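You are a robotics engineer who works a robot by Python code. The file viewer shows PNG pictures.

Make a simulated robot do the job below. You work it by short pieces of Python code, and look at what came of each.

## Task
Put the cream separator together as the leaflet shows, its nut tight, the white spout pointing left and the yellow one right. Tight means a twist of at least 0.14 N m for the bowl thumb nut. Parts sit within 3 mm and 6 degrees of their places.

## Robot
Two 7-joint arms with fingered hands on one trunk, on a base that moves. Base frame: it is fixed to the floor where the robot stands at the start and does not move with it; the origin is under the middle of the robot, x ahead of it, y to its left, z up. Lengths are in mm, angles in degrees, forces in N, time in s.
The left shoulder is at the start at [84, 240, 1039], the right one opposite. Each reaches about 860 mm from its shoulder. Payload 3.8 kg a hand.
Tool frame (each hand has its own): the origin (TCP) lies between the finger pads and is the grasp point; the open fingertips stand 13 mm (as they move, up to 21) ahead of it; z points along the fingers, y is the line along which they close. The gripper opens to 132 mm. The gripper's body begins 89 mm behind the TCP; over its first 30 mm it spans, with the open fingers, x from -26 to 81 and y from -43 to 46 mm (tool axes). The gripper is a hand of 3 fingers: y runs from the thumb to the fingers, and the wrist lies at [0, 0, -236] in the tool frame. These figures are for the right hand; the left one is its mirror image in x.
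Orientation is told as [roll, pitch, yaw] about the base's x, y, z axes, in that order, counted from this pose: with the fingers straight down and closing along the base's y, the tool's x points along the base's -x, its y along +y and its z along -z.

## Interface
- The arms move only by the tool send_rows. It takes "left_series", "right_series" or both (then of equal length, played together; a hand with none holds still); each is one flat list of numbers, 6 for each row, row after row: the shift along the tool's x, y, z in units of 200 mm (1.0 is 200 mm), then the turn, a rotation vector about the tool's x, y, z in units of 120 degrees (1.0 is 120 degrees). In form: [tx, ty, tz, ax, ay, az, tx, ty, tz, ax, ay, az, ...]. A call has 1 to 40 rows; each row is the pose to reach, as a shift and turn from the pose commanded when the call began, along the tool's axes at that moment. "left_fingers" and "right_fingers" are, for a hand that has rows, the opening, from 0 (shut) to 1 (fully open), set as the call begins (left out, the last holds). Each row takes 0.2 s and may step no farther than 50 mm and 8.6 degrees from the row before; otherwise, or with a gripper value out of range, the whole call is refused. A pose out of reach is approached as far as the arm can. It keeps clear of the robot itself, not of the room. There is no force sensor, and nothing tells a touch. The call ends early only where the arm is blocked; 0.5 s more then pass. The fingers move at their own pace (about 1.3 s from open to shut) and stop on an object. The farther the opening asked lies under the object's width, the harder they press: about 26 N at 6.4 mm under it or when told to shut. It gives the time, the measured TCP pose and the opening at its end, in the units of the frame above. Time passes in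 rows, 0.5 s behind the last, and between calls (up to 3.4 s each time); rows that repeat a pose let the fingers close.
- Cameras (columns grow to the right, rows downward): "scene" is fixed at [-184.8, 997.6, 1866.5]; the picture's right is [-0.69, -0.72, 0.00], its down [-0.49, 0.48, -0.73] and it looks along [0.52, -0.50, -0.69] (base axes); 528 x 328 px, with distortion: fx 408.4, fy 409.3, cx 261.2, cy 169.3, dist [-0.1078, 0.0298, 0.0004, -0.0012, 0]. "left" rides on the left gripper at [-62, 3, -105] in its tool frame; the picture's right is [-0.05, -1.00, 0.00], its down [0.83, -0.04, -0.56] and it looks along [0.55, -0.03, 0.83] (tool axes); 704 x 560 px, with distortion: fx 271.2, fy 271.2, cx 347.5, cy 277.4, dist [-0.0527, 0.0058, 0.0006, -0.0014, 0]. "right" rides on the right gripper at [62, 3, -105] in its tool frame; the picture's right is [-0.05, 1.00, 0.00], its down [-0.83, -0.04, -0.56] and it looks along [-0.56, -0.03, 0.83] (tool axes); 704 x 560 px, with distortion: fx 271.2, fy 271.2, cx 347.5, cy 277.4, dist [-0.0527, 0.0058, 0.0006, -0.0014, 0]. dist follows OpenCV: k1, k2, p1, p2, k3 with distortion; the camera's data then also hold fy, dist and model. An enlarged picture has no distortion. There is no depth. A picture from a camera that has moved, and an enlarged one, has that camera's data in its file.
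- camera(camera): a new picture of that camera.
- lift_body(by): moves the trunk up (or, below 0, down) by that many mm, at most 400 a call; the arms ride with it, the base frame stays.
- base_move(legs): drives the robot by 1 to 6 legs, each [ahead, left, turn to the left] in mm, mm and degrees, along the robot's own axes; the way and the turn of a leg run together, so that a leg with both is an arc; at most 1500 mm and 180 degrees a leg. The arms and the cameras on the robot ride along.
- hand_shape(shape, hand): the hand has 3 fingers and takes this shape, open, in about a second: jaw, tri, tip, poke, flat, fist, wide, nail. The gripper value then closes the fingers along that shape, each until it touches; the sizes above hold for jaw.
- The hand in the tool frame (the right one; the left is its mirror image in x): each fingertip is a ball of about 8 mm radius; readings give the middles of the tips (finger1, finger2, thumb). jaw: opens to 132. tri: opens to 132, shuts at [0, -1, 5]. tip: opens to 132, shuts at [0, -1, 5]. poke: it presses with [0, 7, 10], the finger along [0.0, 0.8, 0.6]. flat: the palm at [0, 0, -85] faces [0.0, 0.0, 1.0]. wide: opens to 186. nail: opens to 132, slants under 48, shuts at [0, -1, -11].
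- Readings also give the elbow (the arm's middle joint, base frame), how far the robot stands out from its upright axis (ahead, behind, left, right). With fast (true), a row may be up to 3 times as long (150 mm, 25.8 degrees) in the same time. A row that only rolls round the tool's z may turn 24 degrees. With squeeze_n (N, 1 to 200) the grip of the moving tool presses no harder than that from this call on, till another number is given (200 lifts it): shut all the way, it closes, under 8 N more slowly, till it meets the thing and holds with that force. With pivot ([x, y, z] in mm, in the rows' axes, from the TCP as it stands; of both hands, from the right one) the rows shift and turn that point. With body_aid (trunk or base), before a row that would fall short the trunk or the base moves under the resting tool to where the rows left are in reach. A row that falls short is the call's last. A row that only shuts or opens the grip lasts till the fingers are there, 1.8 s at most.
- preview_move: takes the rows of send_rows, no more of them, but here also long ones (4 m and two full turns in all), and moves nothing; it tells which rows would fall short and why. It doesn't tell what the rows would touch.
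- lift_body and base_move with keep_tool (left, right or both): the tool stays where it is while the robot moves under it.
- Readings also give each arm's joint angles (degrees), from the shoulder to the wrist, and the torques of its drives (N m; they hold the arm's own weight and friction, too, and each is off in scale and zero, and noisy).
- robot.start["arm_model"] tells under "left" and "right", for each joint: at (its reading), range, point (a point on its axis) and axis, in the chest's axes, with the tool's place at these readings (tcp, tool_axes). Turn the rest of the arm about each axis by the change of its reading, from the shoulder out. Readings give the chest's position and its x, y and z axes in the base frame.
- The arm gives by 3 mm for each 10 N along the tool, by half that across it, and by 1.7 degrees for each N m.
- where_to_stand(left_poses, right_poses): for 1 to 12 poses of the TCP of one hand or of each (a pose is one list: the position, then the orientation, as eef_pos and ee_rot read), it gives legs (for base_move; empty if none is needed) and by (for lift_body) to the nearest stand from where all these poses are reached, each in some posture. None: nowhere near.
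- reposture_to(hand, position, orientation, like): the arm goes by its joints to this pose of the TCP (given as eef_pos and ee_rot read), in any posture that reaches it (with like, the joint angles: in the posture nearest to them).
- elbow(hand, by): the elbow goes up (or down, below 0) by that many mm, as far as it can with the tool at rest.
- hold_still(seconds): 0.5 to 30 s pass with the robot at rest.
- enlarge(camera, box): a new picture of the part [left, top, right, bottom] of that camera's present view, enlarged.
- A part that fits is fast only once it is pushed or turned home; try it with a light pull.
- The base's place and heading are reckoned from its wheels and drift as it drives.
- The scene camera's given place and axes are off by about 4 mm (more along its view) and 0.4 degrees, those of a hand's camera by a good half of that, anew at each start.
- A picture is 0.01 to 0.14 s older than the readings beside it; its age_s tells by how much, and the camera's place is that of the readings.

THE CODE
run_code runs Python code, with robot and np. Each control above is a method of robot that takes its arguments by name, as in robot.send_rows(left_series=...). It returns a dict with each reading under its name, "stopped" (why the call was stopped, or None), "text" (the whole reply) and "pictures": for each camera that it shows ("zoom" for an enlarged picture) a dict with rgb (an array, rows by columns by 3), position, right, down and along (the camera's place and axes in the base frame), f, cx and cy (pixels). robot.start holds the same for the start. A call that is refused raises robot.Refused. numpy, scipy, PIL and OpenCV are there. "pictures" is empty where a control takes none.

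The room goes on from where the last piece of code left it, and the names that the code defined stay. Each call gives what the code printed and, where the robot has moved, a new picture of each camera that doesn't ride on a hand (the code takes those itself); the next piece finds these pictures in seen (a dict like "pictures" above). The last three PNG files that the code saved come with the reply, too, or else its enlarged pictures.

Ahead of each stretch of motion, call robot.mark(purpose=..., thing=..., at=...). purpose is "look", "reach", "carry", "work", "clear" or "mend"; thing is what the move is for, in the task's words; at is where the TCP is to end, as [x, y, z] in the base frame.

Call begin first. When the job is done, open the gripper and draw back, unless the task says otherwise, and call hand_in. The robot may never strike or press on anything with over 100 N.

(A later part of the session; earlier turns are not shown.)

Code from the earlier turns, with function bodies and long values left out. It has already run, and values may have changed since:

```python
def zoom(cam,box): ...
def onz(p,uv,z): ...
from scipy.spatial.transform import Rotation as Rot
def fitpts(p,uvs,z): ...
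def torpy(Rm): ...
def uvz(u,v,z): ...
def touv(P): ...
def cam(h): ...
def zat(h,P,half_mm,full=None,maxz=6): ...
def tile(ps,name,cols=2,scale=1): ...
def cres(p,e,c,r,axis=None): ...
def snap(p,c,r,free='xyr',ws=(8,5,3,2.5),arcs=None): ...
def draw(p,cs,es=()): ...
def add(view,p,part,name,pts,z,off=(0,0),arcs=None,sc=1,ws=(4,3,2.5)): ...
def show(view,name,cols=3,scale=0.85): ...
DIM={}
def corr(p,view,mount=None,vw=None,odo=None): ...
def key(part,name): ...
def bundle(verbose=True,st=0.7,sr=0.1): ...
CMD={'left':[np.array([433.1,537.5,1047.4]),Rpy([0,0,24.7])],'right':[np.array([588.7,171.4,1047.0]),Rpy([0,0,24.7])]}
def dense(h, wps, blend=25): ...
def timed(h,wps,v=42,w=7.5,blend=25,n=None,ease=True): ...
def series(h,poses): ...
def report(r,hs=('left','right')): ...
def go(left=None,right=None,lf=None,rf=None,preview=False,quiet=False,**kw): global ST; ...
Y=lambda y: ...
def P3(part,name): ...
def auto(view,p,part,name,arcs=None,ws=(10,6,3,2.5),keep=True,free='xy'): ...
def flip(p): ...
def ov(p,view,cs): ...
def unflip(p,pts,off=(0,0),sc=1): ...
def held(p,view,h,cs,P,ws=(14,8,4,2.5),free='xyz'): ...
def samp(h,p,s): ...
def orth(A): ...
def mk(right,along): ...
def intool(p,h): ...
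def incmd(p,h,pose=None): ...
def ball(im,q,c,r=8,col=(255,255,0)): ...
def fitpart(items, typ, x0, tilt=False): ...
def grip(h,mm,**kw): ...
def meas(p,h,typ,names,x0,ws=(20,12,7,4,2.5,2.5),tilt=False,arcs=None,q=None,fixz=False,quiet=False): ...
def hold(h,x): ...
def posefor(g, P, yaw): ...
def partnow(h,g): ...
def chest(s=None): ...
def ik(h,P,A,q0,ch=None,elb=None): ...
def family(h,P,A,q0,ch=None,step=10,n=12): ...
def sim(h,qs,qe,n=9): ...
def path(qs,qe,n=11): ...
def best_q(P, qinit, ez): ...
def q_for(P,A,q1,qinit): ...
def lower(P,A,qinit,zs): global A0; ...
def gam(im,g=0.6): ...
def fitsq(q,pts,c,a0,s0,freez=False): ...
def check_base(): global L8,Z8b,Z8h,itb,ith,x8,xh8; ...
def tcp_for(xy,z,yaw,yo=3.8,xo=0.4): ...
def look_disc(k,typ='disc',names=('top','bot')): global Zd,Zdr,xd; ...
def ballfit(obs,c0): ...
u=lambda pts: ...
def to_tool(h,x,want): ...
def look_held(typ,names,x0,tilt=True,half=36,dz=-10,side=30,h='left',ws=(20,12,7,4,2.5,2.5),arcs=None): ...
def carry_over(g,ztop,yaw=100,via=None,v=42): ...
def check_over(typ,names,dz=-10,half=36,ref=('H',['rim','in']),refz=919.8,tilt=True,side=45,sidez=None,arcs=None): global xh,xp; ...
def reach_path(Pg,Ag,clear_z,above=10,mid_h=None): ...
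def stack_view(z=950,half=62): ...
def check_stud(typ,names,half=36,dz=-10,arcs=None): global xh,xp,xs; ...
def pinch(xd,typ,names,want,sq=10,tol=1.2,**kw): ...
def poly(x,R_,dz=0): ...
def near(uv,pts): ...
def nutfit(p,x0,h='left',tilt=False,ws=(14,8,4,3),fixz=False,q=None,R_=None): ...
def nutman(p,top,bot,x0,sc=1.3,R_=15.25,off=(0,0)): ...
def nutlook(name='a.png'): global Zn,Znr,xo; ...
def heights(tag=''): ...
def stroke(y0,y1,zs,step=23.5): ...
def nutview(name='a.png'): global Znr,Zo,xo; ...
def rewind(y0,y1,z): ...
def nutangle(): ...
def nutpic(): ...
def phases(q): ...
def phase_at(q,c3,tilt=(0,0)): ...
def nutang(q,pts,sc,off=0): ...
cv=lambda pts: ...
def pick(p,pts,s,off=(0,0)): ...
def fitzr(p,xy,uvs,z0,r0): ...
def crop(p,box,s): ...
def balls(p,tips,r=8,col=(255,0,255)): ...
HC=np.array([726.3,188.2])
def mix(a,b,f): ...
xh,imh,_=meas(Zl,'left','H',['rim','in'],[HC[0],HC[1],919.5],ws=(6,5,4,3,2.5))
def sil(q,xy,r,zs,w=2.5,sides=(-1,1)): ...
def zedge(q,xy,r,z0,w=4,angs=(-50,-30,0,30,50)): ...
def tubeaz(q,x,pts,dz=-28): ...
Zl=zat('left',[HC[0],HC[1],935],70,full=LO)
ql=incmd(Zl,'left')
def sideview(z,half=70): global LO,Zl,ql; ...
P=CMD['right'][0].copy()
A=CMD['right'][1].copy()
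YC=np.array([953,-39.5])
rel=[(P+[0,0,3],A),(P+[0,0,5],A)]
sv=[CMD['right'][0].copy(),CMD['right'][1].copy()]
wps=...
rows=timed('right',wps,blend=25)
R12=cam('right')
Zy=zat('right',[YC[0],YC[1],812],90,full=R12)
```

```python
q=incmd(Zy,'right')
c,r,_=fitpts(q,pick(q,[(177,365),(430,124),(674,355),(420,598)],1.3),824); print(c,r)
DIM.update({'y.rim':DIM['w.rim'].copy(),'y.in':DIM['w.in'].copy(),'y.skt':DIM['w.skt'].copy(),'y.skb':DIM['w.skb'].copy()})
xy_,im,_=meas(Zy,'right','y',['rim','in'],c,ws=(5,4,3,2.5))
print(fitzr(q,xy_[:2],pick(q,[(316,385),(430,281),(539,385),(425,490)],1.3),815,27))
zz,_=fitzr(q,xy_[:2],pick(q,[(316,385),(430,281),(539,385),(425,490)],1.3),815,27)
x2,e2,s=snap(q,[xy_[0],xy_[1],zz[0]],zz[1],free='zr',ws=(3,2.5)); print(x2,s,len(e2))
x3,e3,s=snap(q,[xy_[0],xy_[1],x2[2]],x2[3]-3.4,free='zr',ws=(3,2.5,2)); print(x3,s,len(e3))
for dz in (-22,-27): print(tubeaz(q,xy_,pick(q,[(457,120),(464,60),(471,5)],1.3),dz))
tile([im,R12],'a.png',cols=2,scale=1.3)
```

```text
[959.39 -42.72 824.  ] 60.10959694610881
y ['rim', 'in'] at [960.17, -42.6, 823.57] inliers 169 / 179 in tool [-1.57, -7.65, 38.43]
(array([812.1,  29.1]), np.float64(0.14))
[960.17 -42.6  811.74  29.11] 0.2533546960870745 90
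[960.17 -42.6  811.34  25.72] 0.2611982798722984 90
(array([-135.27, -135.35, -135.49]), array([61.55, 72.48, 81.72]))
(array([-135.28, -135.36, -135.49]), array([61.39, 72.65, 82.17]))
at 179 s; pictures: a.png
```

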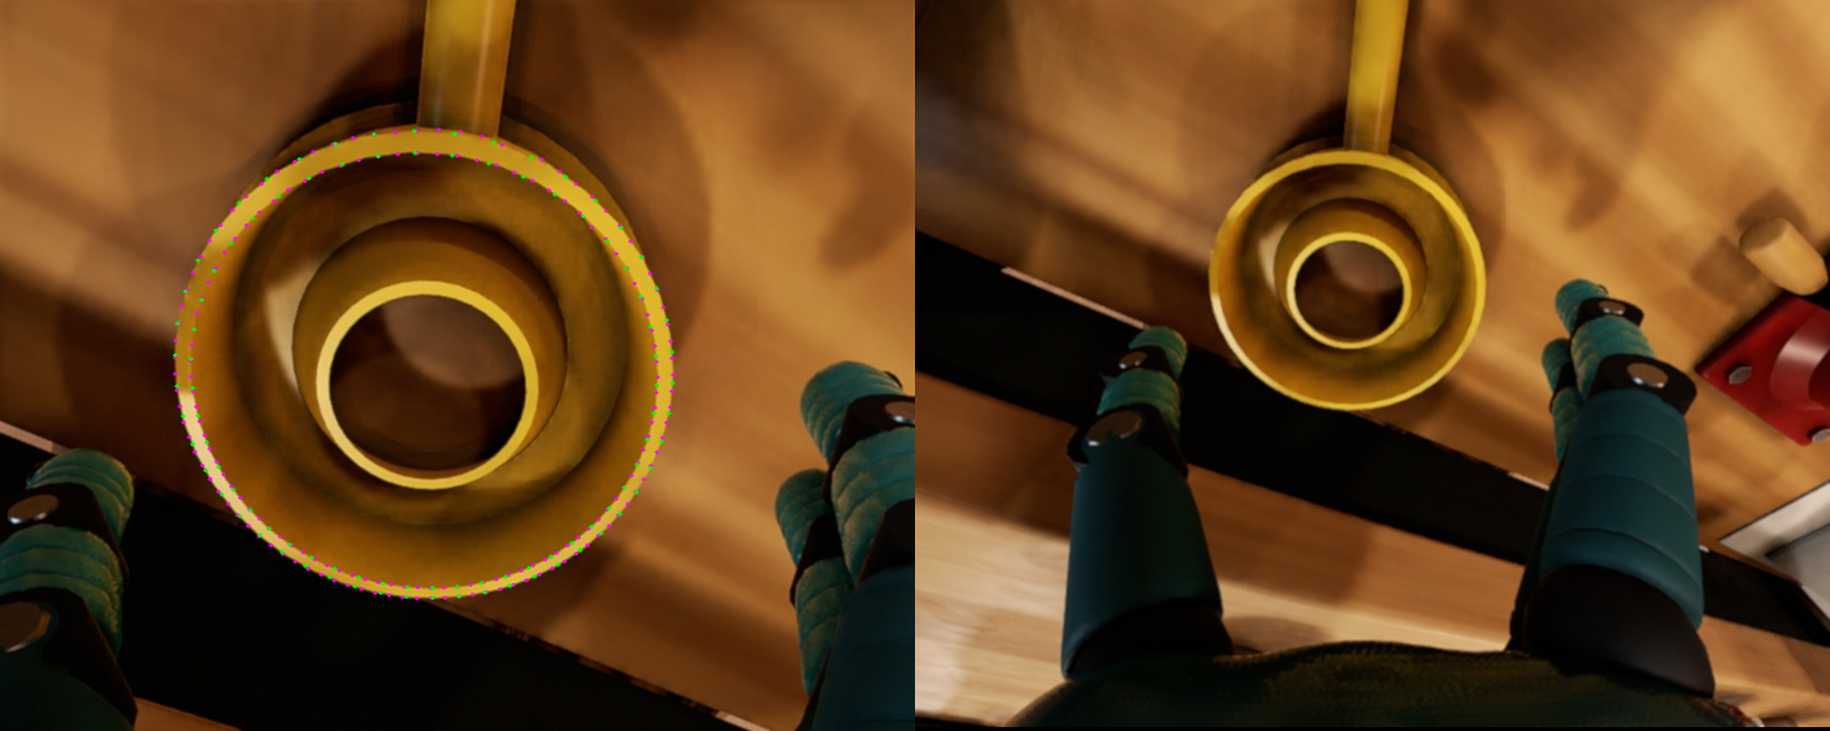

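```python
DIM.update({'y.io':np.array([812.1,29.1]),'y.ii':np.array([812.1,25.6])})
Pg,Ag=tcp_for(xy_[:2],818.5,55,yo=0.0,xo=-0.3)
robot.mark(purpose='reach',thing='yellow spout',at=[float(v) for v in Pg])
rows=[(np.r_[mix(CMD['right'][0][:2],Pg[:2],0.75),852],Ag),(np.r_[Pg[:2],840],Ag),(np.r_[Pg[:2],826],Ag),(Pg,Ag)]
go(right=rows)
R12=cam('right'); Zy=zat('right',[xy_[0],xy_[1],812],85,full=R12)
xy1,im,_=meas(Zy,'right','y',['rim','in','io','ii'],xy_,ws=(12,8,5,4,3,2.5))
if abs((CMD['right'][1].T@(xy1-CMD['right'][0]))[0])<2 and abs((CMD['right'][1].T@(xy1-CMD['right'][0]))[1])<2:
    grip('right',100,squeeze_n=20)
    R12=cam('right'); Zy=zat('right',[xy_[0],xy_[1],812],85,full=R12)
    xy2,im,_=meas(Zy,'right','y',['rim','in','io','ii'],xy1,ws=(8,5,4,3,2.5),tilt=True)
tile([im],'a.png',cols=1,scale=1.3)
```

```text
right pos [957.7 -41.6 818.5] rot [0.1, 0.0, 55.3] meas-cmd [-2.3   1.25  0.  ] [0.06, 0.08, 0.3] w 132.0 tips [[12.0, 73.4, 5.2], [-12.5, 73.9, 5.9], [0.2, -76.4, 4.3]] 
   q [113.7, 69.8, -85.7, 74.7, 100.4, -82.4, -91.1] tq [14.89, 4.71, 6.54, -0.71, -0.01, 0.1, 0.08] elbow [760.7, -265.9, 1089.2]
t 179.7 stopped None chest [306.9, 7.2, 1046.4]
y ['rim', 'in', 'io', 'ii'] at [961.68, -43.33, 823.82] inliers 344 / 357 in tool [-0.57, -1.66, -5.32]
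right pos [957.7 -41.7 818.6] rot [0.0, 0.0, 55.3] meas-cmd [-2.3   1.15  0.1 ] [0.0, 0.0, 0.3] w 115.5 tips [[12.5, 63.9, 6.1], [-12.0, 63.6, 5.7], [-0.6, -64.8, 5.0]] 
   q [113.7, 69.8, -85.7, 74.8, 100.3, -82.4, -91.0] tq [14.79, 4.03, 6.3, -0.87, -0.01, 0.06, 0.11] elbow [760.7, -265.9, 1089.2]
t 181.0 stopped None chest [306.9, 7.2, 1046.4]
y ['rim', 'in', 'io', 'ii'] at [960.03, -42.22, 823.72, -0.15, -0.18] inliers 331 / 343 in tool [-0.53, 0.34, -5.22]
at 181 s; pictures: scene, a.png
```

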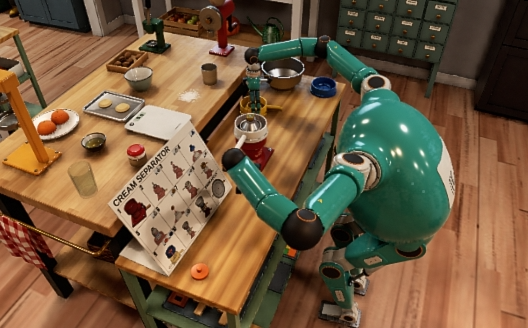

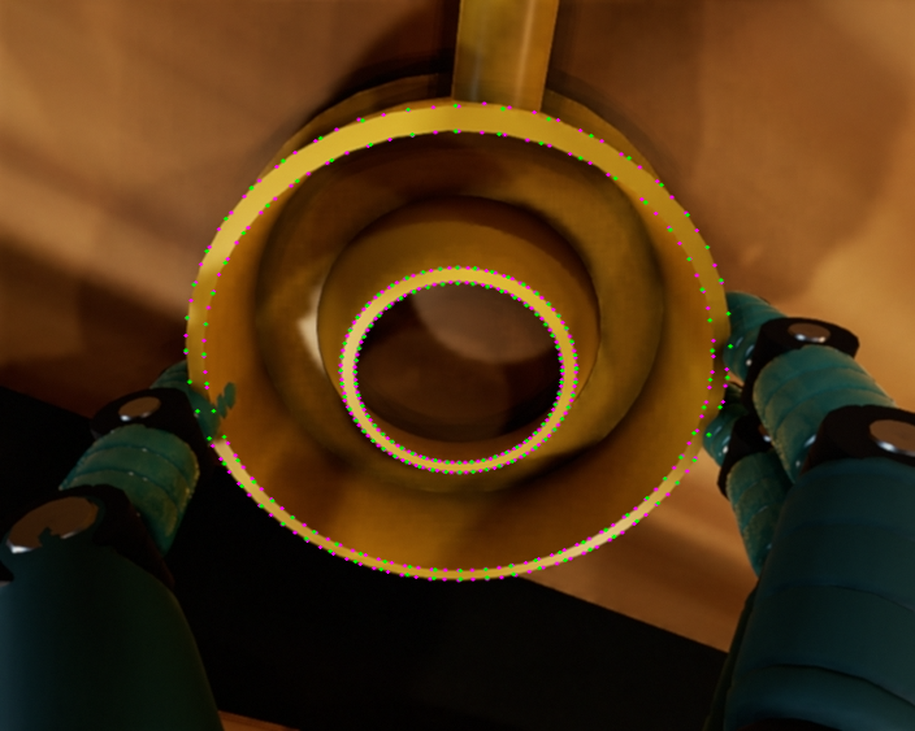

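```python
gy=hold('right',xy2[:3])
HR=np.array([727.0,187.4])
Pe,Ae=posefor(gy,[HR[0],HR[1],963+44.5],124.4)
robot.mark(purpose='carry',thing='yellow spout',at=[float(Pe[0]),float(Pe[1]),987.0])
wps=[(Pg+[0,0,55],Y(56)),(np.r_[mix(Pg[:2],Pe[:2],0.45),1020],Y(90)),(np.r_[mix(Pg[:2],Pe[:2],0.7),1046],Y(108)),(np.r_[Pe[:2],1046],Y(124)),(Pe,Ae)]
rows=timed('right',wps,blend=18,v=36); print(len(rows))
for P,A in rows: print(np.round(P).tolist(),round(torpy(A)[2]),'d',round(np.linalg.norm(P[:2]-HC)),'bottom',round(P[2]-39.3))
r=go(right=rows,preview=True)
```

```text
16
[960.0, -43.0, 832.0] 55 d 329 bottom 793
[960.0, -43.0, 859.0] 56 d 328 bottom 820
[949.0, -32.0, 889.0] 60 d 313 bottom 849
[932.0, -15.0, 913.0] 65 d 289 bottom 873
[915.0, 2.0, 937.0] 71 d 265 bottom 897
[898.0, 19.0, 961.0] 76 d 241 bottom 921
[881.0, 36.0, 984.0] 82 d 217 bottom 945
[864.0, 52.0, 1008.0] 87 d 193 bottom 969
[843.0, 73.0, 1025.0] 94 d 165 bottom 986
[821.0, 95.0, 1036.0] 101 d 132 bottom 996
[798.0, 118.0, 1044.0] 108 d 100 bottom 1005
[774.0, 142.0, 1046.0] 113 d 66 bottom 1007
[749.0, 166.0, 1046.0] 119 d 32 bottom 1007
[729.0, 186.0, 1036.0] 124 d 3 bottom 997
[728.0, 187.0, 1014.0] 124 d 2 bottom 974
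[728.0, 187.0, 1002.0] 124 d 2 bottom 963
16 rows: every row is in reach
right fingertips at the last pose, as now bent (base frame): [[681.0, 142.0, 996.0], [667.0, 162.0, 996.0], [781.0, 224.0, 997.0]]
at 181 s; pictures: scene
```

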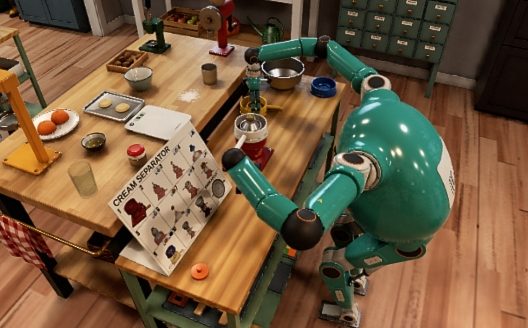

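```python
go(right=rows)
R13=cam('right'); Zy=zat('right',[HC[0],HC[1],995],85,full=R13)
xy3,im,_=meas(Zy,'right','y',['rim','in','io','ii'],partnow('right',gy)[:3],ws=(8,5,4,3,2.5),tilt=True)
sideview(970)
o,n=sil(ql,xh[:2],60,[1004,998,990,983],w=4); print('yellow wall\n',o)
o,n=sil(ql,xh[:2],60,[953,948,942],w=2); print('white\n',o)
print('top',zedge(ql,xh[:2],60,1007.5,w=4,angs=(-30,0,30)),'skirt bottom',zedge(ql,xh[:2],65,963,w=4,angs=(-60,-30,0,30,60)))
Zn=zat('right',[HC[0],HC[1],986],22,full=R13); qn=incmd(Zn,'right')
st2,e,s=snap(qn,[727.2,187.6,985.6],5.03,free='xy',ws=(20,14,10,6,4,3)); print('stud',st2,s,len(e))
print(tubeaz(incmd(Zy,'right'),xy3,pick(Zy,[(500,60)],1.3),-24))
tile([im,flip(Zl),draw(qn,[st2],[e]),R13],'a.png',cols=2,scale=1.3)
```

```text
right pos [ 727.8  186.6 1001.9] rot [0.1, 0.0, 124.2] meas-cmd [ 0.22 -0.55 -0.38] [-0.06, 0.08, -0.2] w 114.6 tips [[12.5, 63.9, 6.1], [-12.0, 63.6, 5.7], [-0.6, -64.8, 5.0]] 
   q [134.8, 44.0, -73.6, 84.8, 109.1, -100.3, -116.5] tq [17.19, 4.55, 7.11, -1.61, 0.03, 0.04, 0.12] elbow [738.4, -107.0, 1174.3]
t 184.5 stopped None chest [308.1, 7.8, 1049.9]
y ['rim', 'in', 'io', 'ii'] at [727.25, 187.52, 1007.65, 1.05, 0.72] inliers 339 / 341 in tool [-0.48, 0.06, -5.37]
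yellow wall
 [[1004.     61.25   60.45   -0.4    60.85]
 [ 998.     58.1    60.5     1.2    59.3 ]
 [ 990.     57.05   60.45    1.7    58.75]
 [ 983.     61.65   63.5     0.92   62.57]]
white
 [[953.    60.45  60.15  -0.15  60.3 ]
 [948.    60.45  60.1   -0.17  60.27]
 [942.    60.5   59.5   -0.5   60.  ]]
top [1006.75 1010.25 1007.95] skirt bottom [959.25 961.6  963.2  961.9  962.6 ]
stud [726.05 189.43 985.6    5.03] 0.5158790937411276 19
(array([-67.42]), array([63.56]))
at 185 s; pictures: scene, a.png
```

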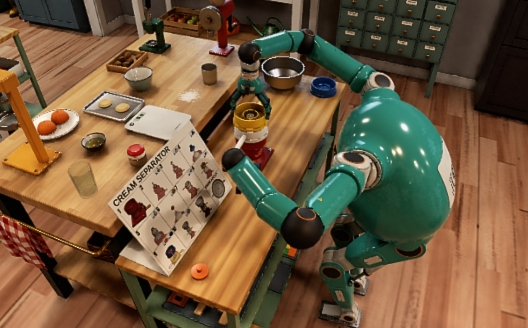

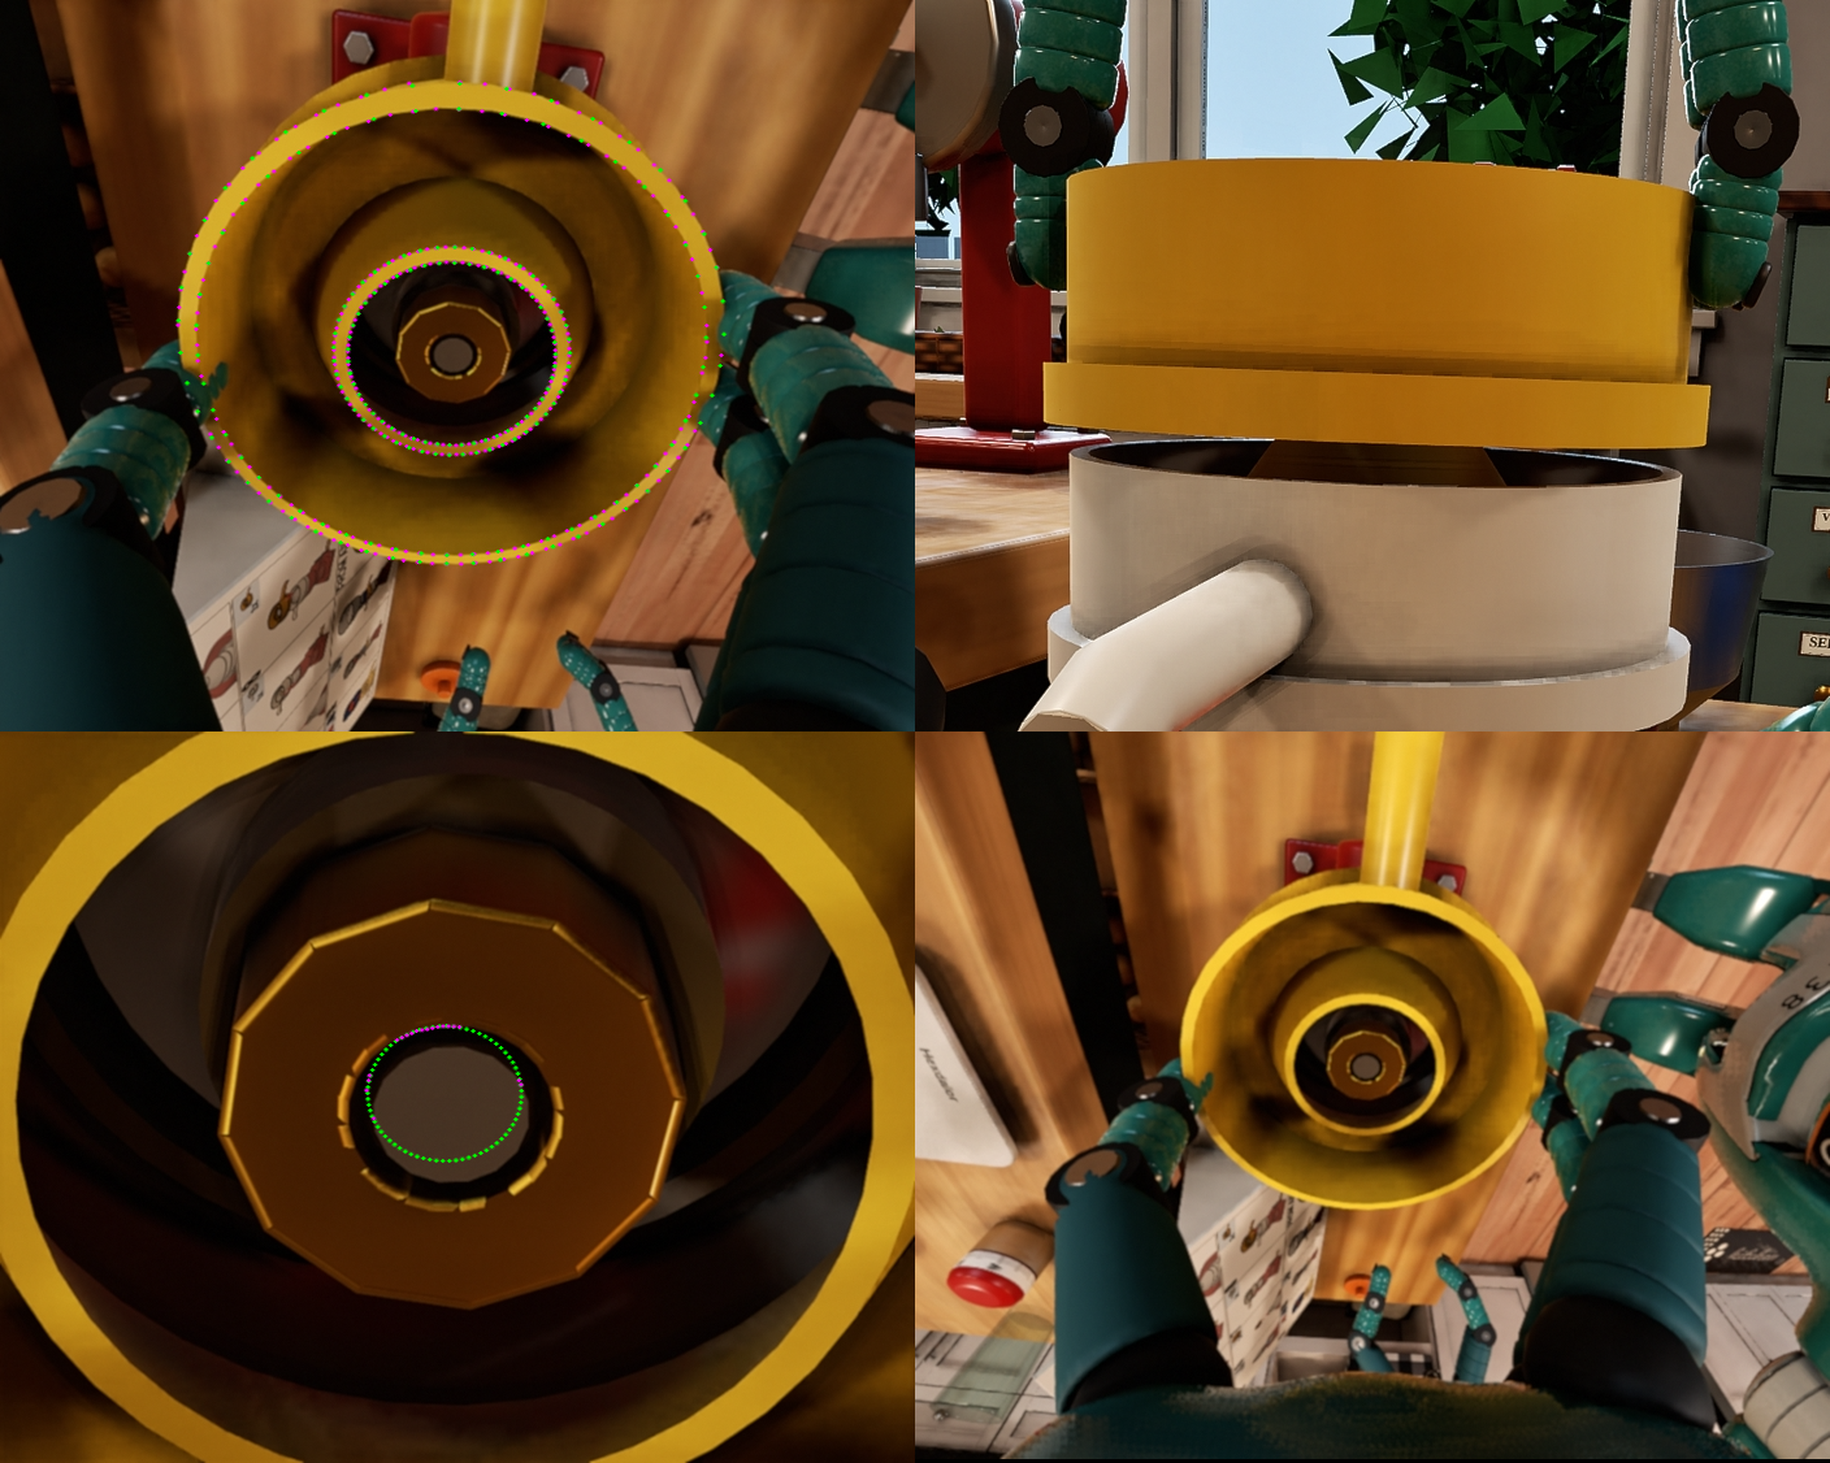

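```python
c=onz(qn,[(452/1.3,(1114-731)/1.3)],985.6)[0]; print(c)
st2,e,s=snap(qn,c,5.03,free='xyz',ws=(4,3,2.5)); print('stud',st2,s,len(e))
o,n=sil(ql,xh[:2],65,[972,969,966],w=2.5); print('yellow skirt\n',o)
o,n=sil(ql,xh[:2],60.3,[984,980,978],w=1.3); print('yellow wall\n',o)
print('top',zedge(ql,xh[:2],60,1007.5,w=2.2,angs=(-45,-30,0,30,45)),'skirt bottom',zedge(ql,xh[:2],65,963,w=2,angs=(-60,-30,0,30,60)))
qf=incmd(R13,'right')
for dz in (-22,-27): print(tubeaz(qf,xy3,[((1395-915)/1.3,(880-731)/1.3),((1402-915)/1.3,(800-731)/1.3),((1408-915)/1.3,(735-731)/1.3)],dz))
# housing base plate direction in the same picture: two bolt heads
B=onz(qf,[((1303-915)/1.3,(861-731)/1.3),((1451-915)/1.3,(883-731)/1.3)],792); print(B,np.degrees(np.arctan2(*(B[0]-B[1])[1::-1])))
```

```text
[724.83 190.44 985.6 ]
stud [725.65 189.27 988.26   5.03] 0.2831001818029943 90
yellow skirt
 [[972.    64.25  65.     0.37  64.62]
 [969.    64.3   65.     0.35  64.65]
 [966.    64.3   65.     0.35  64.65]]
yellow wall
 [[984.    59.35  60.05   0.35  59.7 ]
 [980.    61.35  60.5   -0.42  60.92]
 [978.    61.35  60.5   -0.42  60.92]]
top [1006.45 1006.75 1007.75 1007.95 1006.65] skirt bottom [961.2 961.6 963.2 961.9 962.6]
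(array([-67.14, -65.9 , -65.4 ]), array([60.9 , 80.24, 93.86]))
(array([-67.49, -66.13, -65.58]), array([60.76, 80.9 , 95.08]))
[[802.04 156.53 792.  ]
 [697.24 109.29 792.  ]] 24.264956709840792
at 185 s; pictures: none, as the robot has not moved
```

```python
gy=hold('right',xy3)
zt=xy3[2]
Pe,Ae=posefor(gy,[725.2,189.3,zt-2],124.6)
rows=[(mix(CMD['right'][0],Pe,0.6),Rot.from_matrix(np.array([CMD['right'][1],Ae])).mean([0.4,0.6]).as_matrix()),(Pe,Ae),(Pe+[0,0,-2],Ae),(Pe+[0,0,-4.5],Ae),(Pe+[0,0,-7],Ae)]
go(right=rows)
R13=cam('right'); Zy=zat('right',[HC[0],HC[1],988],85,full=R13)
xy4,im,_=meas(Zy,'right','y',['rim','in','io','ii'],partnow('right',gy),ws=(8,5,4,3,2.5),tilt=True)
sideview(965)
o,n=sil(ql,xh[:2],65,[963,960,957],w=2.5); print('yellow skirt\n',o)
print('top',zedge(ql,xh[:2],60,998,w=3,angs=(-45,-30,0,30,45)),'skirt bottom',zedge(ql,xh[:2],65,954,w=3,angs=(-60,-30,0,30,60)))
tile([im,flip(Zl)],'a.png',cols=2,scale=1.3)
```

```text
right pos [725.6 189.5 994.6] rot [-0.1, 1.2, 124.7] meas-cmd [0.01 0.66 1.31] [0.11, -0.04, 0.1] w 114.6 tips [[12.5, 63.9, 6.1], [-12.0, 63.6, 5.7], [-0.6, -64.8, 5.0]] 
   q [134.6, 43.0, -74.0, 85.2, 108.1, -100.3, -116.1] tq [15.96, 4.29, 6.74, -1.58, -0.08, 0.06, 0.06] elbow [738.9, -101.1, 1172.5]
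t 186.0 stopped None chest [308.1, 7.6, 1049.9]
y ['rim', 'in', 'io', 'ii'] at [725.21, 189.32, 998.68, -0.18, -0.09] inliers 339 / 344 in tool [-0.5, 0.04, -5.4]
yellow skirt
 [[963.    64.7   65.6    0.45  65.15]
 [960.    64.7   65.65   0.47  65.17]
 [957.    64.75  65.6    0.42  65.17]]
top [998.7  998.65 998.7  998.85 998.7 ] skirt bottom [954.15 954.25 954.3  954.35 954.4 ]
at 186 s; pictures: scene, a.png
```

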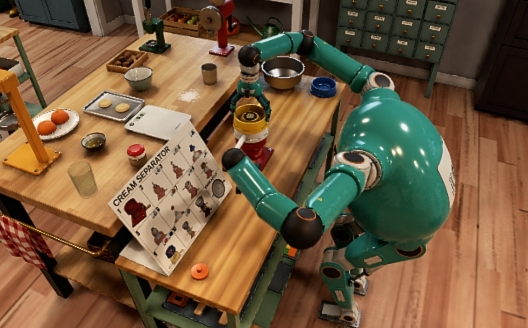

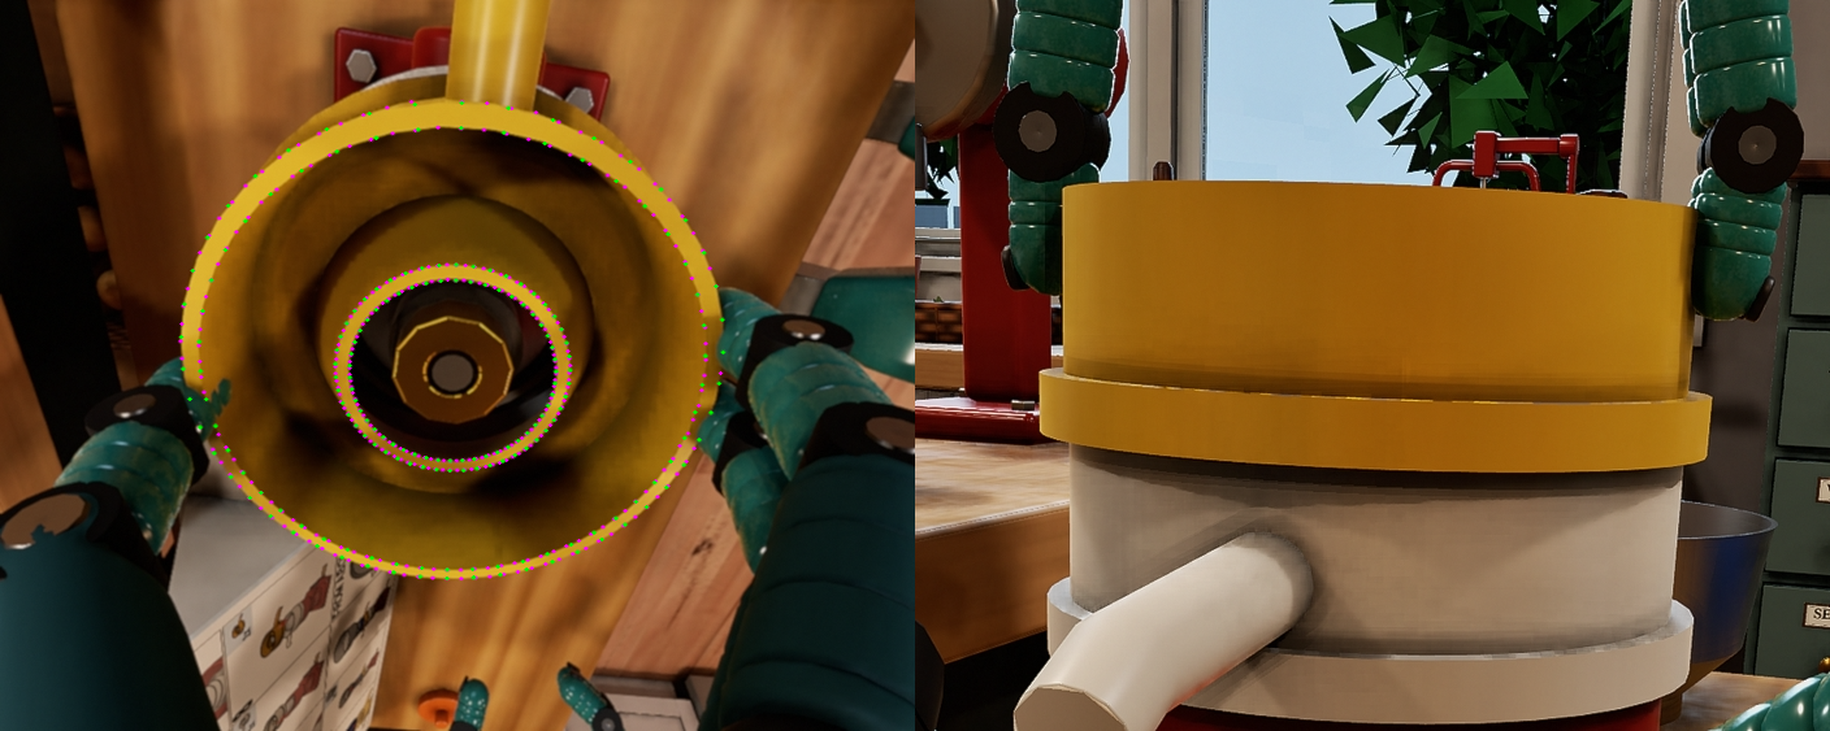

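```python
P=CMD['right'][0].copy()+[-0.15,-0.15,0]; A=CMD['right'][1]
go(right=[(P+[0,0,-dz],A) for dz in (3,6,8,9.5)])
sideview(965)
o,n=sil(ql,xh[:2],65,[957,954,951],w=2.5); print('yellow skirt\n',o)
print('top',zedge(ql,xh[:2],60,992,w=3,angs=(-45,-30,0,30,45)),'skirt bottom',zedge(ql,xh[:2],65,948,w=3,angs=(-60,-30,0,30,60)))
tile([flip(Zl)],'a.png',cols=1,scale=1.3)
```

```text
right pos [726.5 189.1 986.6] rot [0.0, 1.2, 124.7] meas-cmd [1.06 0.41 2.81] [0.06, 0.04, 0.1] w 114.3 tips [[12.0, 63.2, 5.7], [-12.0, 63.6, 5.7], [-0.6, -64.8, 5.0]] 
   q [133.8, 43.0, -74.1, 86.0, 107.6, -99.7, -115.6] tq [12.89, 1.67, 5.19, -0.05, 0.18, 0.54, 0.12] elbow [741.8, -103.3, 1169.8]
t 187.0 stopped None chest [308.0, 7.4, 1050.0]
yellow skirt
 [[957.    65.45  64.9   -0.27  65.17]
 [954.    65.45  64.95  -0.25  65.2 ]
 [951.    65.45  64.95  -0.25  65.2 ]]
top [991.75 991.65 991.8  992.1  991.95] skirt bottom [947.35 947.3  947.4  947.4  947.45]
at 187 s; pictures: scene, a.png
```

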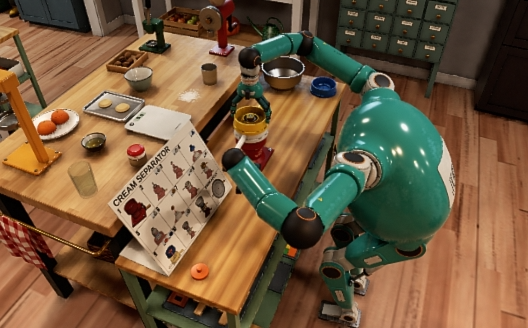

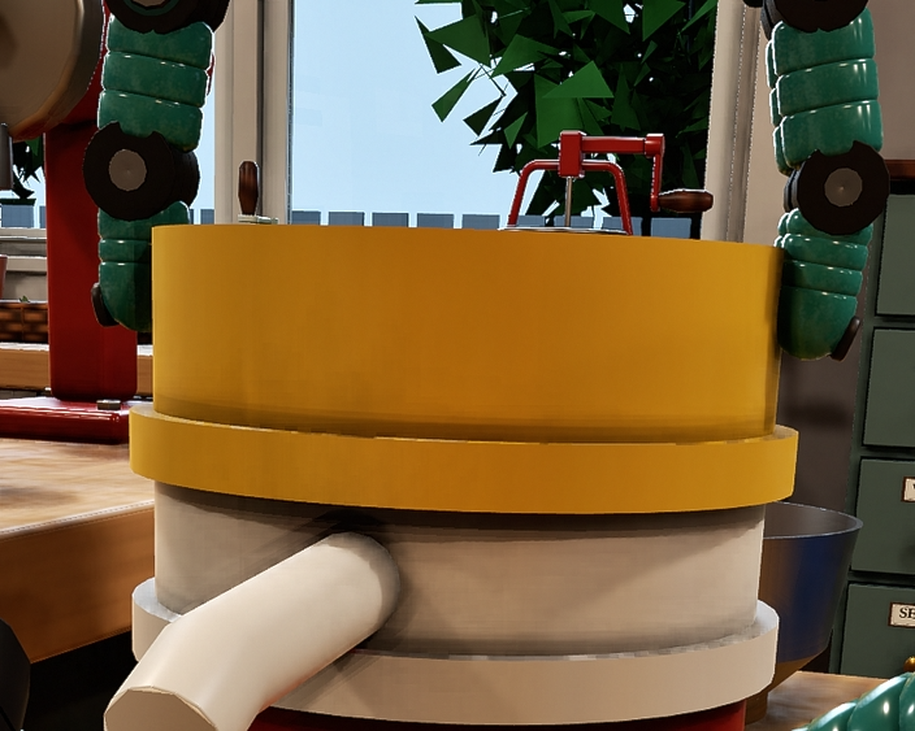

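```python
Ssc=cam('scene')
a=zoom('scene',[170,195,240,255]); b=zoom('scene',[140,225,210,285]); c=zoom('scene',[255,48,345,104]); d=zoom('scene',[180,250,225,285])
tile([a,b,c,d],'a.png',cols=2,scale=1.7)
```

```text
at 187 s; pictures: a.png
```

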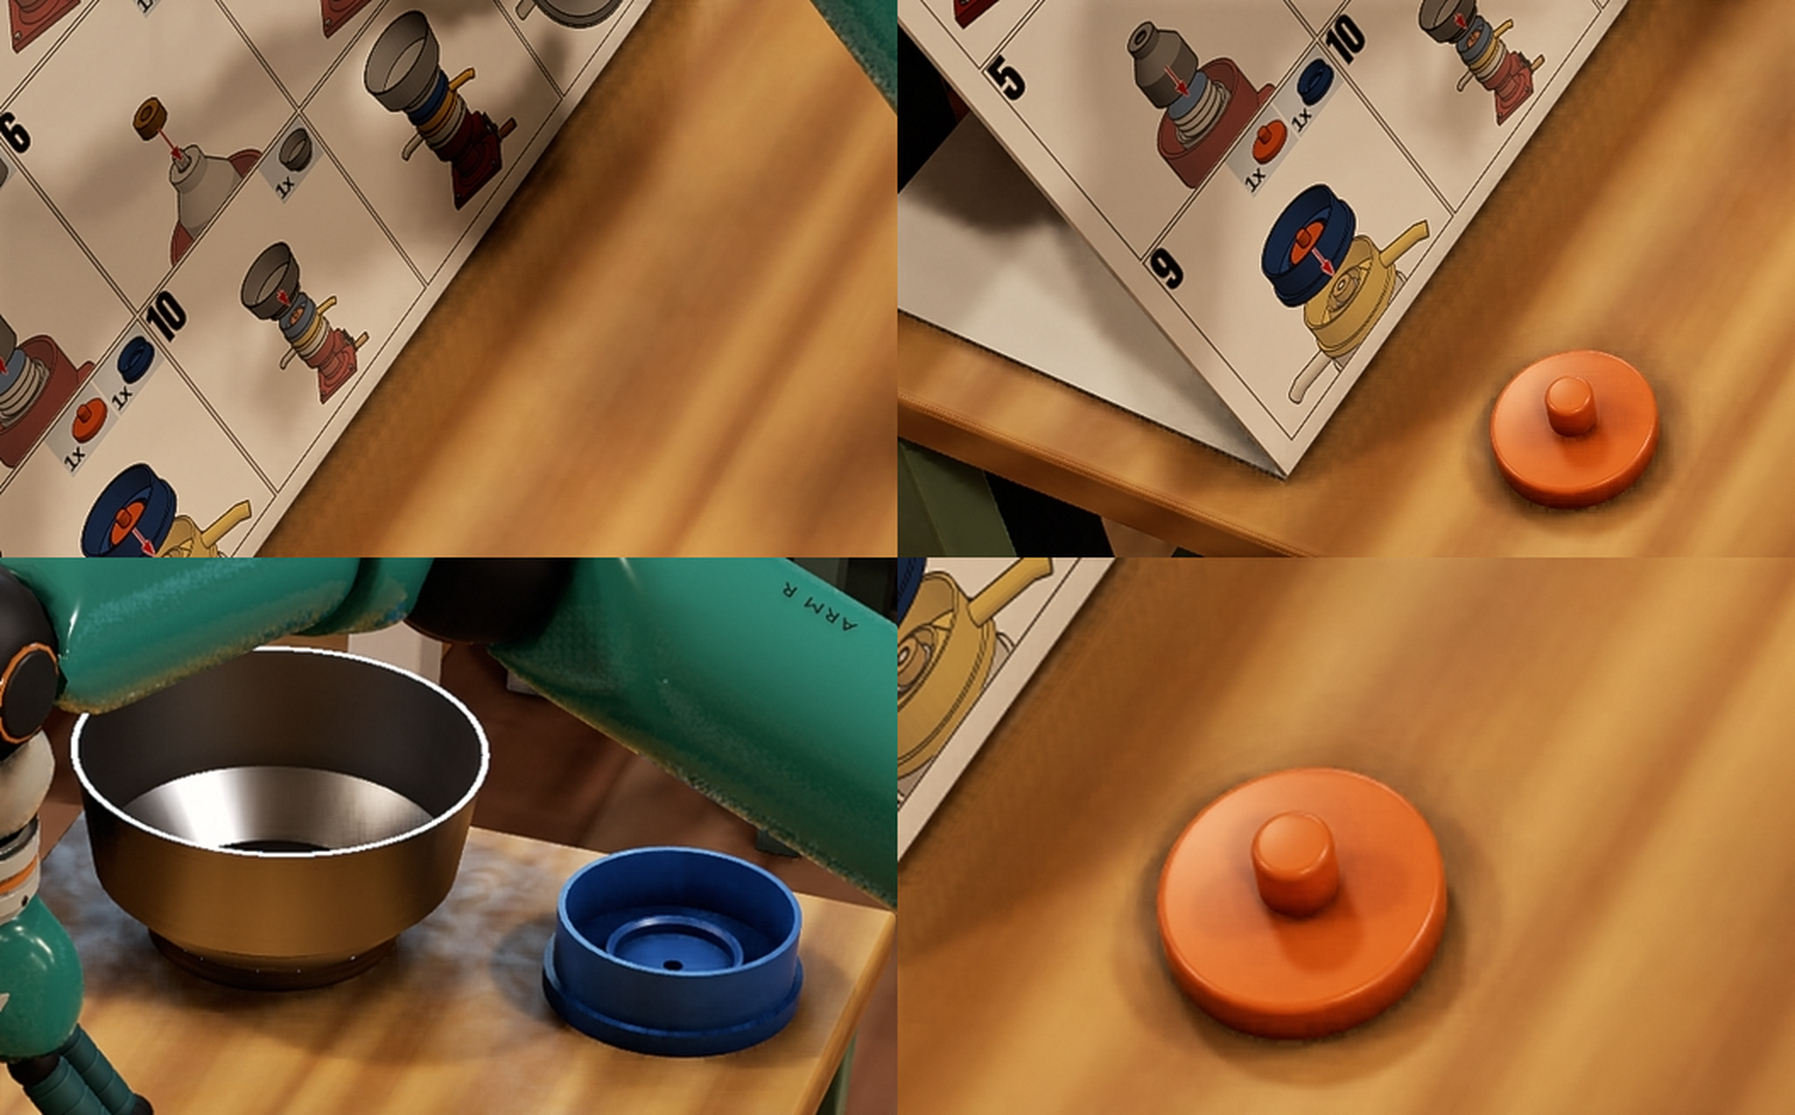

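```python
P=CMD['right'][0].copy(); A=CMD['right'][1].copy()
CC=np.array([845,-399.])
rel=[(P+[0.5,0,3],A),(P+[0.5,0,5.5],A)]
sv=[CMD['right'][0].copy(),CMD['right'][1].copy()]
CMD['right']=[rel[-1][0],A]
wps=[(np.r_[P[:2]+[0.5,0],1035],Y(124.6)),(np.r_[mix(P[:2],CC,0.4),1030],Y(98)),(np.r_[CC,925],Y(62)),(np.r_[CC,862],Y(60))]
rows=timed('right',wps,blend=22,v=46); CMD['right']=sv
for p,a in rel+rows: print(np.round(p).tolist(),round(torpy(a)[2]),'d',round(np.linalg.norm(p[:2]-HC)))
back=timed('right',[(np.r_[CC,819],Y(60))],n=1)
sv=[CMD['right'][0].copy(),CMD['right'][1].copy()]; CMD['right']=[np.r_[CC,819.],Y(60)]
back=timed('right',[(np.r_[CC,900],Y(60)),(np.r_[mix(CC,HC,0.6),1050],Y(100)),(np.r_[HC,1050],Y(122)),(np.r_[HC,1022],Y(122))],v=70,w=12,ease=False); CMD['right']=sv
r=go(right=rel+rows+[(np.r_[CC,819],Y(60))]+back,preview=True)
```

```text
[726.0, 189.0, 987.0] 125 d 1
[726.0, 189.0, 989.0] 125 d 1
[726.0, 189.0, 1007.0] 125 d 1
[729.0, 173.0, 1034.0] 123 d 15
[738.0, 131.0, 1034.0] 118 d 59
[746.0, 88.0, 1033.0] 113 d 102
[755.0, 45.0, 1032.0] 108 d 146
[764.0, 2.0, 1031.0] 103 d 190
[772.0, -41.0, 1029.0] 99 d 234
[781.0, -82.0, 1019.0] 94 d 276
[789.0, -124.0, 1007.0] 90 d 318
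[797.0, -165.0, 995.0] 86 d 360
[806.0, -206.0, 983.0] 82 d 402
[814.0, -247.0, 970.0] 78 d 444
[822.0, -288.0, 958.0] 73 d 486
[831.0, -329.0, 946.0] 69 d 528
[839.0, -370.0, 933.0] 65 d 570
[845.0, -399.0, 906.0] 61 d 599
[845.0, -399.0, 877.0] 60 d 599
[845.0, -399.0, 862.0] 60 d 599
32 rows: every row is in reach
right fingertips at the last pose, as now bent (base frame): [[679.0, 145.0, 1016.0], [665.0, 165.0, 1016.0], [781.0, 223.0, 1017.0]]
at 187 s; pictures: scene
```

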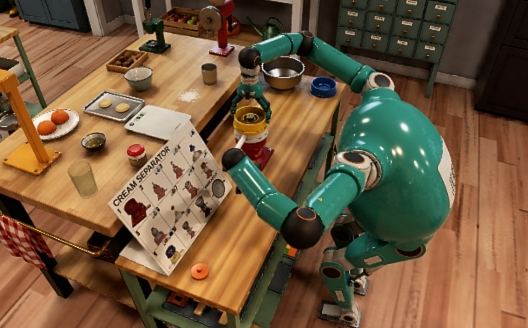

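```python
robot.mark(purpose='clear',thing='yellow spout',at=[float(P[0]),float(P[1]),1030.0])
robot.mark(purpose='reach',thing='float chamber',at=[845.0,-399.0,819.0])
go(right=rel+rows,rf=132)
R14=cam('right'); Zc=zat('right',[CC[0],CC[1],812],90,full=R14)
sideview(965)
print('top',zedge(ql,xh[:2],60,992,w=3,angs=(-45,-30,0,30,45)),'skirt bottom',zedge(ql,xh[:2],65,948,w=3,angs=(-60,-30,0,30,60)))
tile([Zc,R14],'a.png',cols=2,scale=1.3)
```

```text
right pos [ 845.2 -397.6  861.8] rot [0.0, 0.0, 60.2] meas-cmd [ 0.2  1.4 -0.2] [0.0, 0.0, 0.2] w 131.1 tips [[12.2, 74.6, 5.3], [-12.4, 73.6, 4.8], [0.4, -75.4, 4.0]] 
   q [111.9, 124.5, -94.5, 98.3, 105.7, -80.1, -129.1] tq [2.7, 1.43, 6.92, -1.64, -0.04, 0.08, 0.06] elbow [559.5, -481.2, 1143.5]
t 191.4 stopped None chest [308.9, 6.7, 1047.6]
top [991.85 991.95 991.95 992.2  992.1 ] skirt bottom [947.4  947.45 947.6  947.65 947.8 ]
at 191 s; pictures: scene, a.png
```

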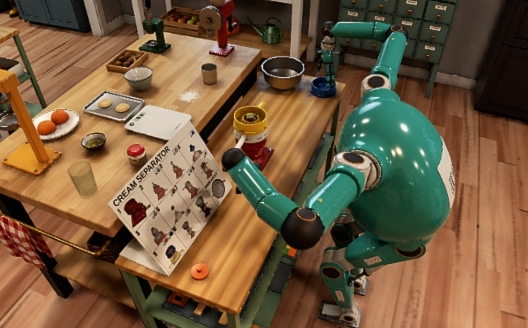

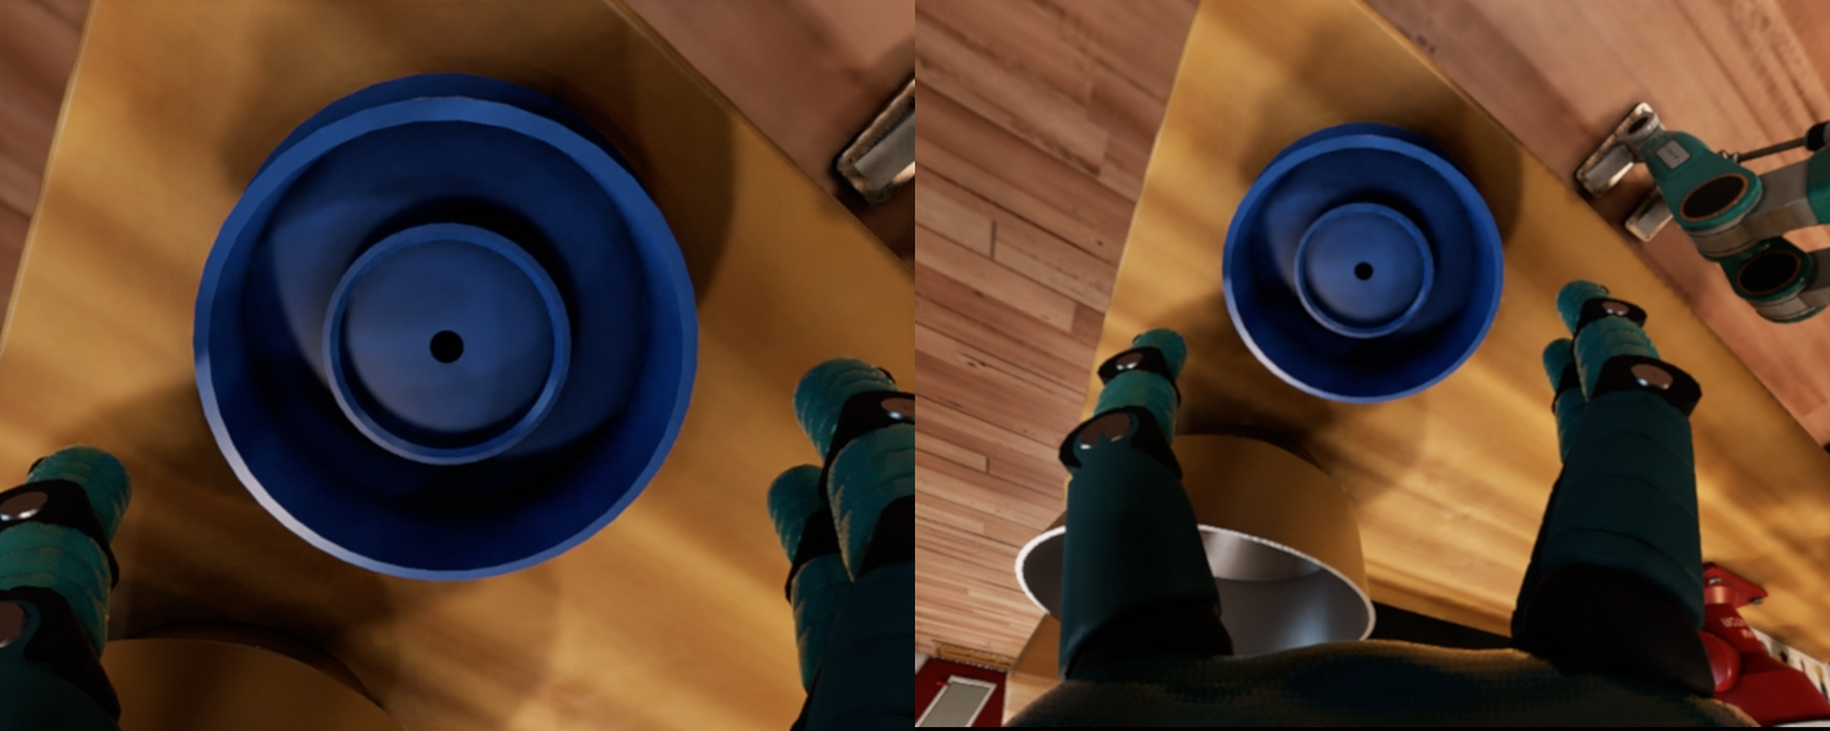

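```python
q=incmd(Zc,'right')
c,r,_=fitpts(q,pick(q,[(193,340),(450,96),(698,335),(440,580)],1.3),824); print(c,r)
DIM.update({'c.rim':DIM['w.rim'].copy(),'c.in':DIM['w.in'].copy(),'c.skt':np.array([790.5,65.2]),'c.skb':np.array([778.4,65.2])})
xc,im,_=meas(Zc,'right','c',['rim','in'],c,ws=(5,4,3,2.5))
zz,_=fitzr(q,xc[:2],pick(q,[(323,345),(447,222),(571,345),(445,465)],1.3),800,35); print(zz)
x2,e2,s=snap(q,[xc[0],xc[1],zz[0]],zz[1],free='zr',ws=(3,2.5)); print(x2,s,len(e2))
x3,e3,s=snap(q,[xc[0],xc[1],x2[2]],x2[3]-3.4,free='zr',ws=(3,2.5,2)); print(x3,s,len(e3))
zz,_=fitzr(q,xc[:2],pick(q,[(429,346),(446,330),(463,346),(446,363)],1.3),795,5); print('hole',zz)
Ssc=cam('scene'); Zt=zoom('scene',[255,48,345,104])
Zt1=zoom('right',[40,300,380,560])
tile([draw(q,[np.r_[xc,60],x2,x3]),Zt1,Zt],'a.png',cols=2,scale=1.3)
```

```text
[ 843.85 -402.07  824.  ] 59.98328607159042
c ['rim', 'in'] at [843.97, -402.01, 824.05] inliers 158 / 175 in tool [3.12, -0.62, 37.95]
[800.4  34. ]
[ 843.97 -402.01  800.46   34.12] 0.3677476642379747 90
[ 843.97 -402.01  802.77   30.61] 0.497423958648532 55
hole [792.2   4.9]
at 191 s; pictures: a.png
```

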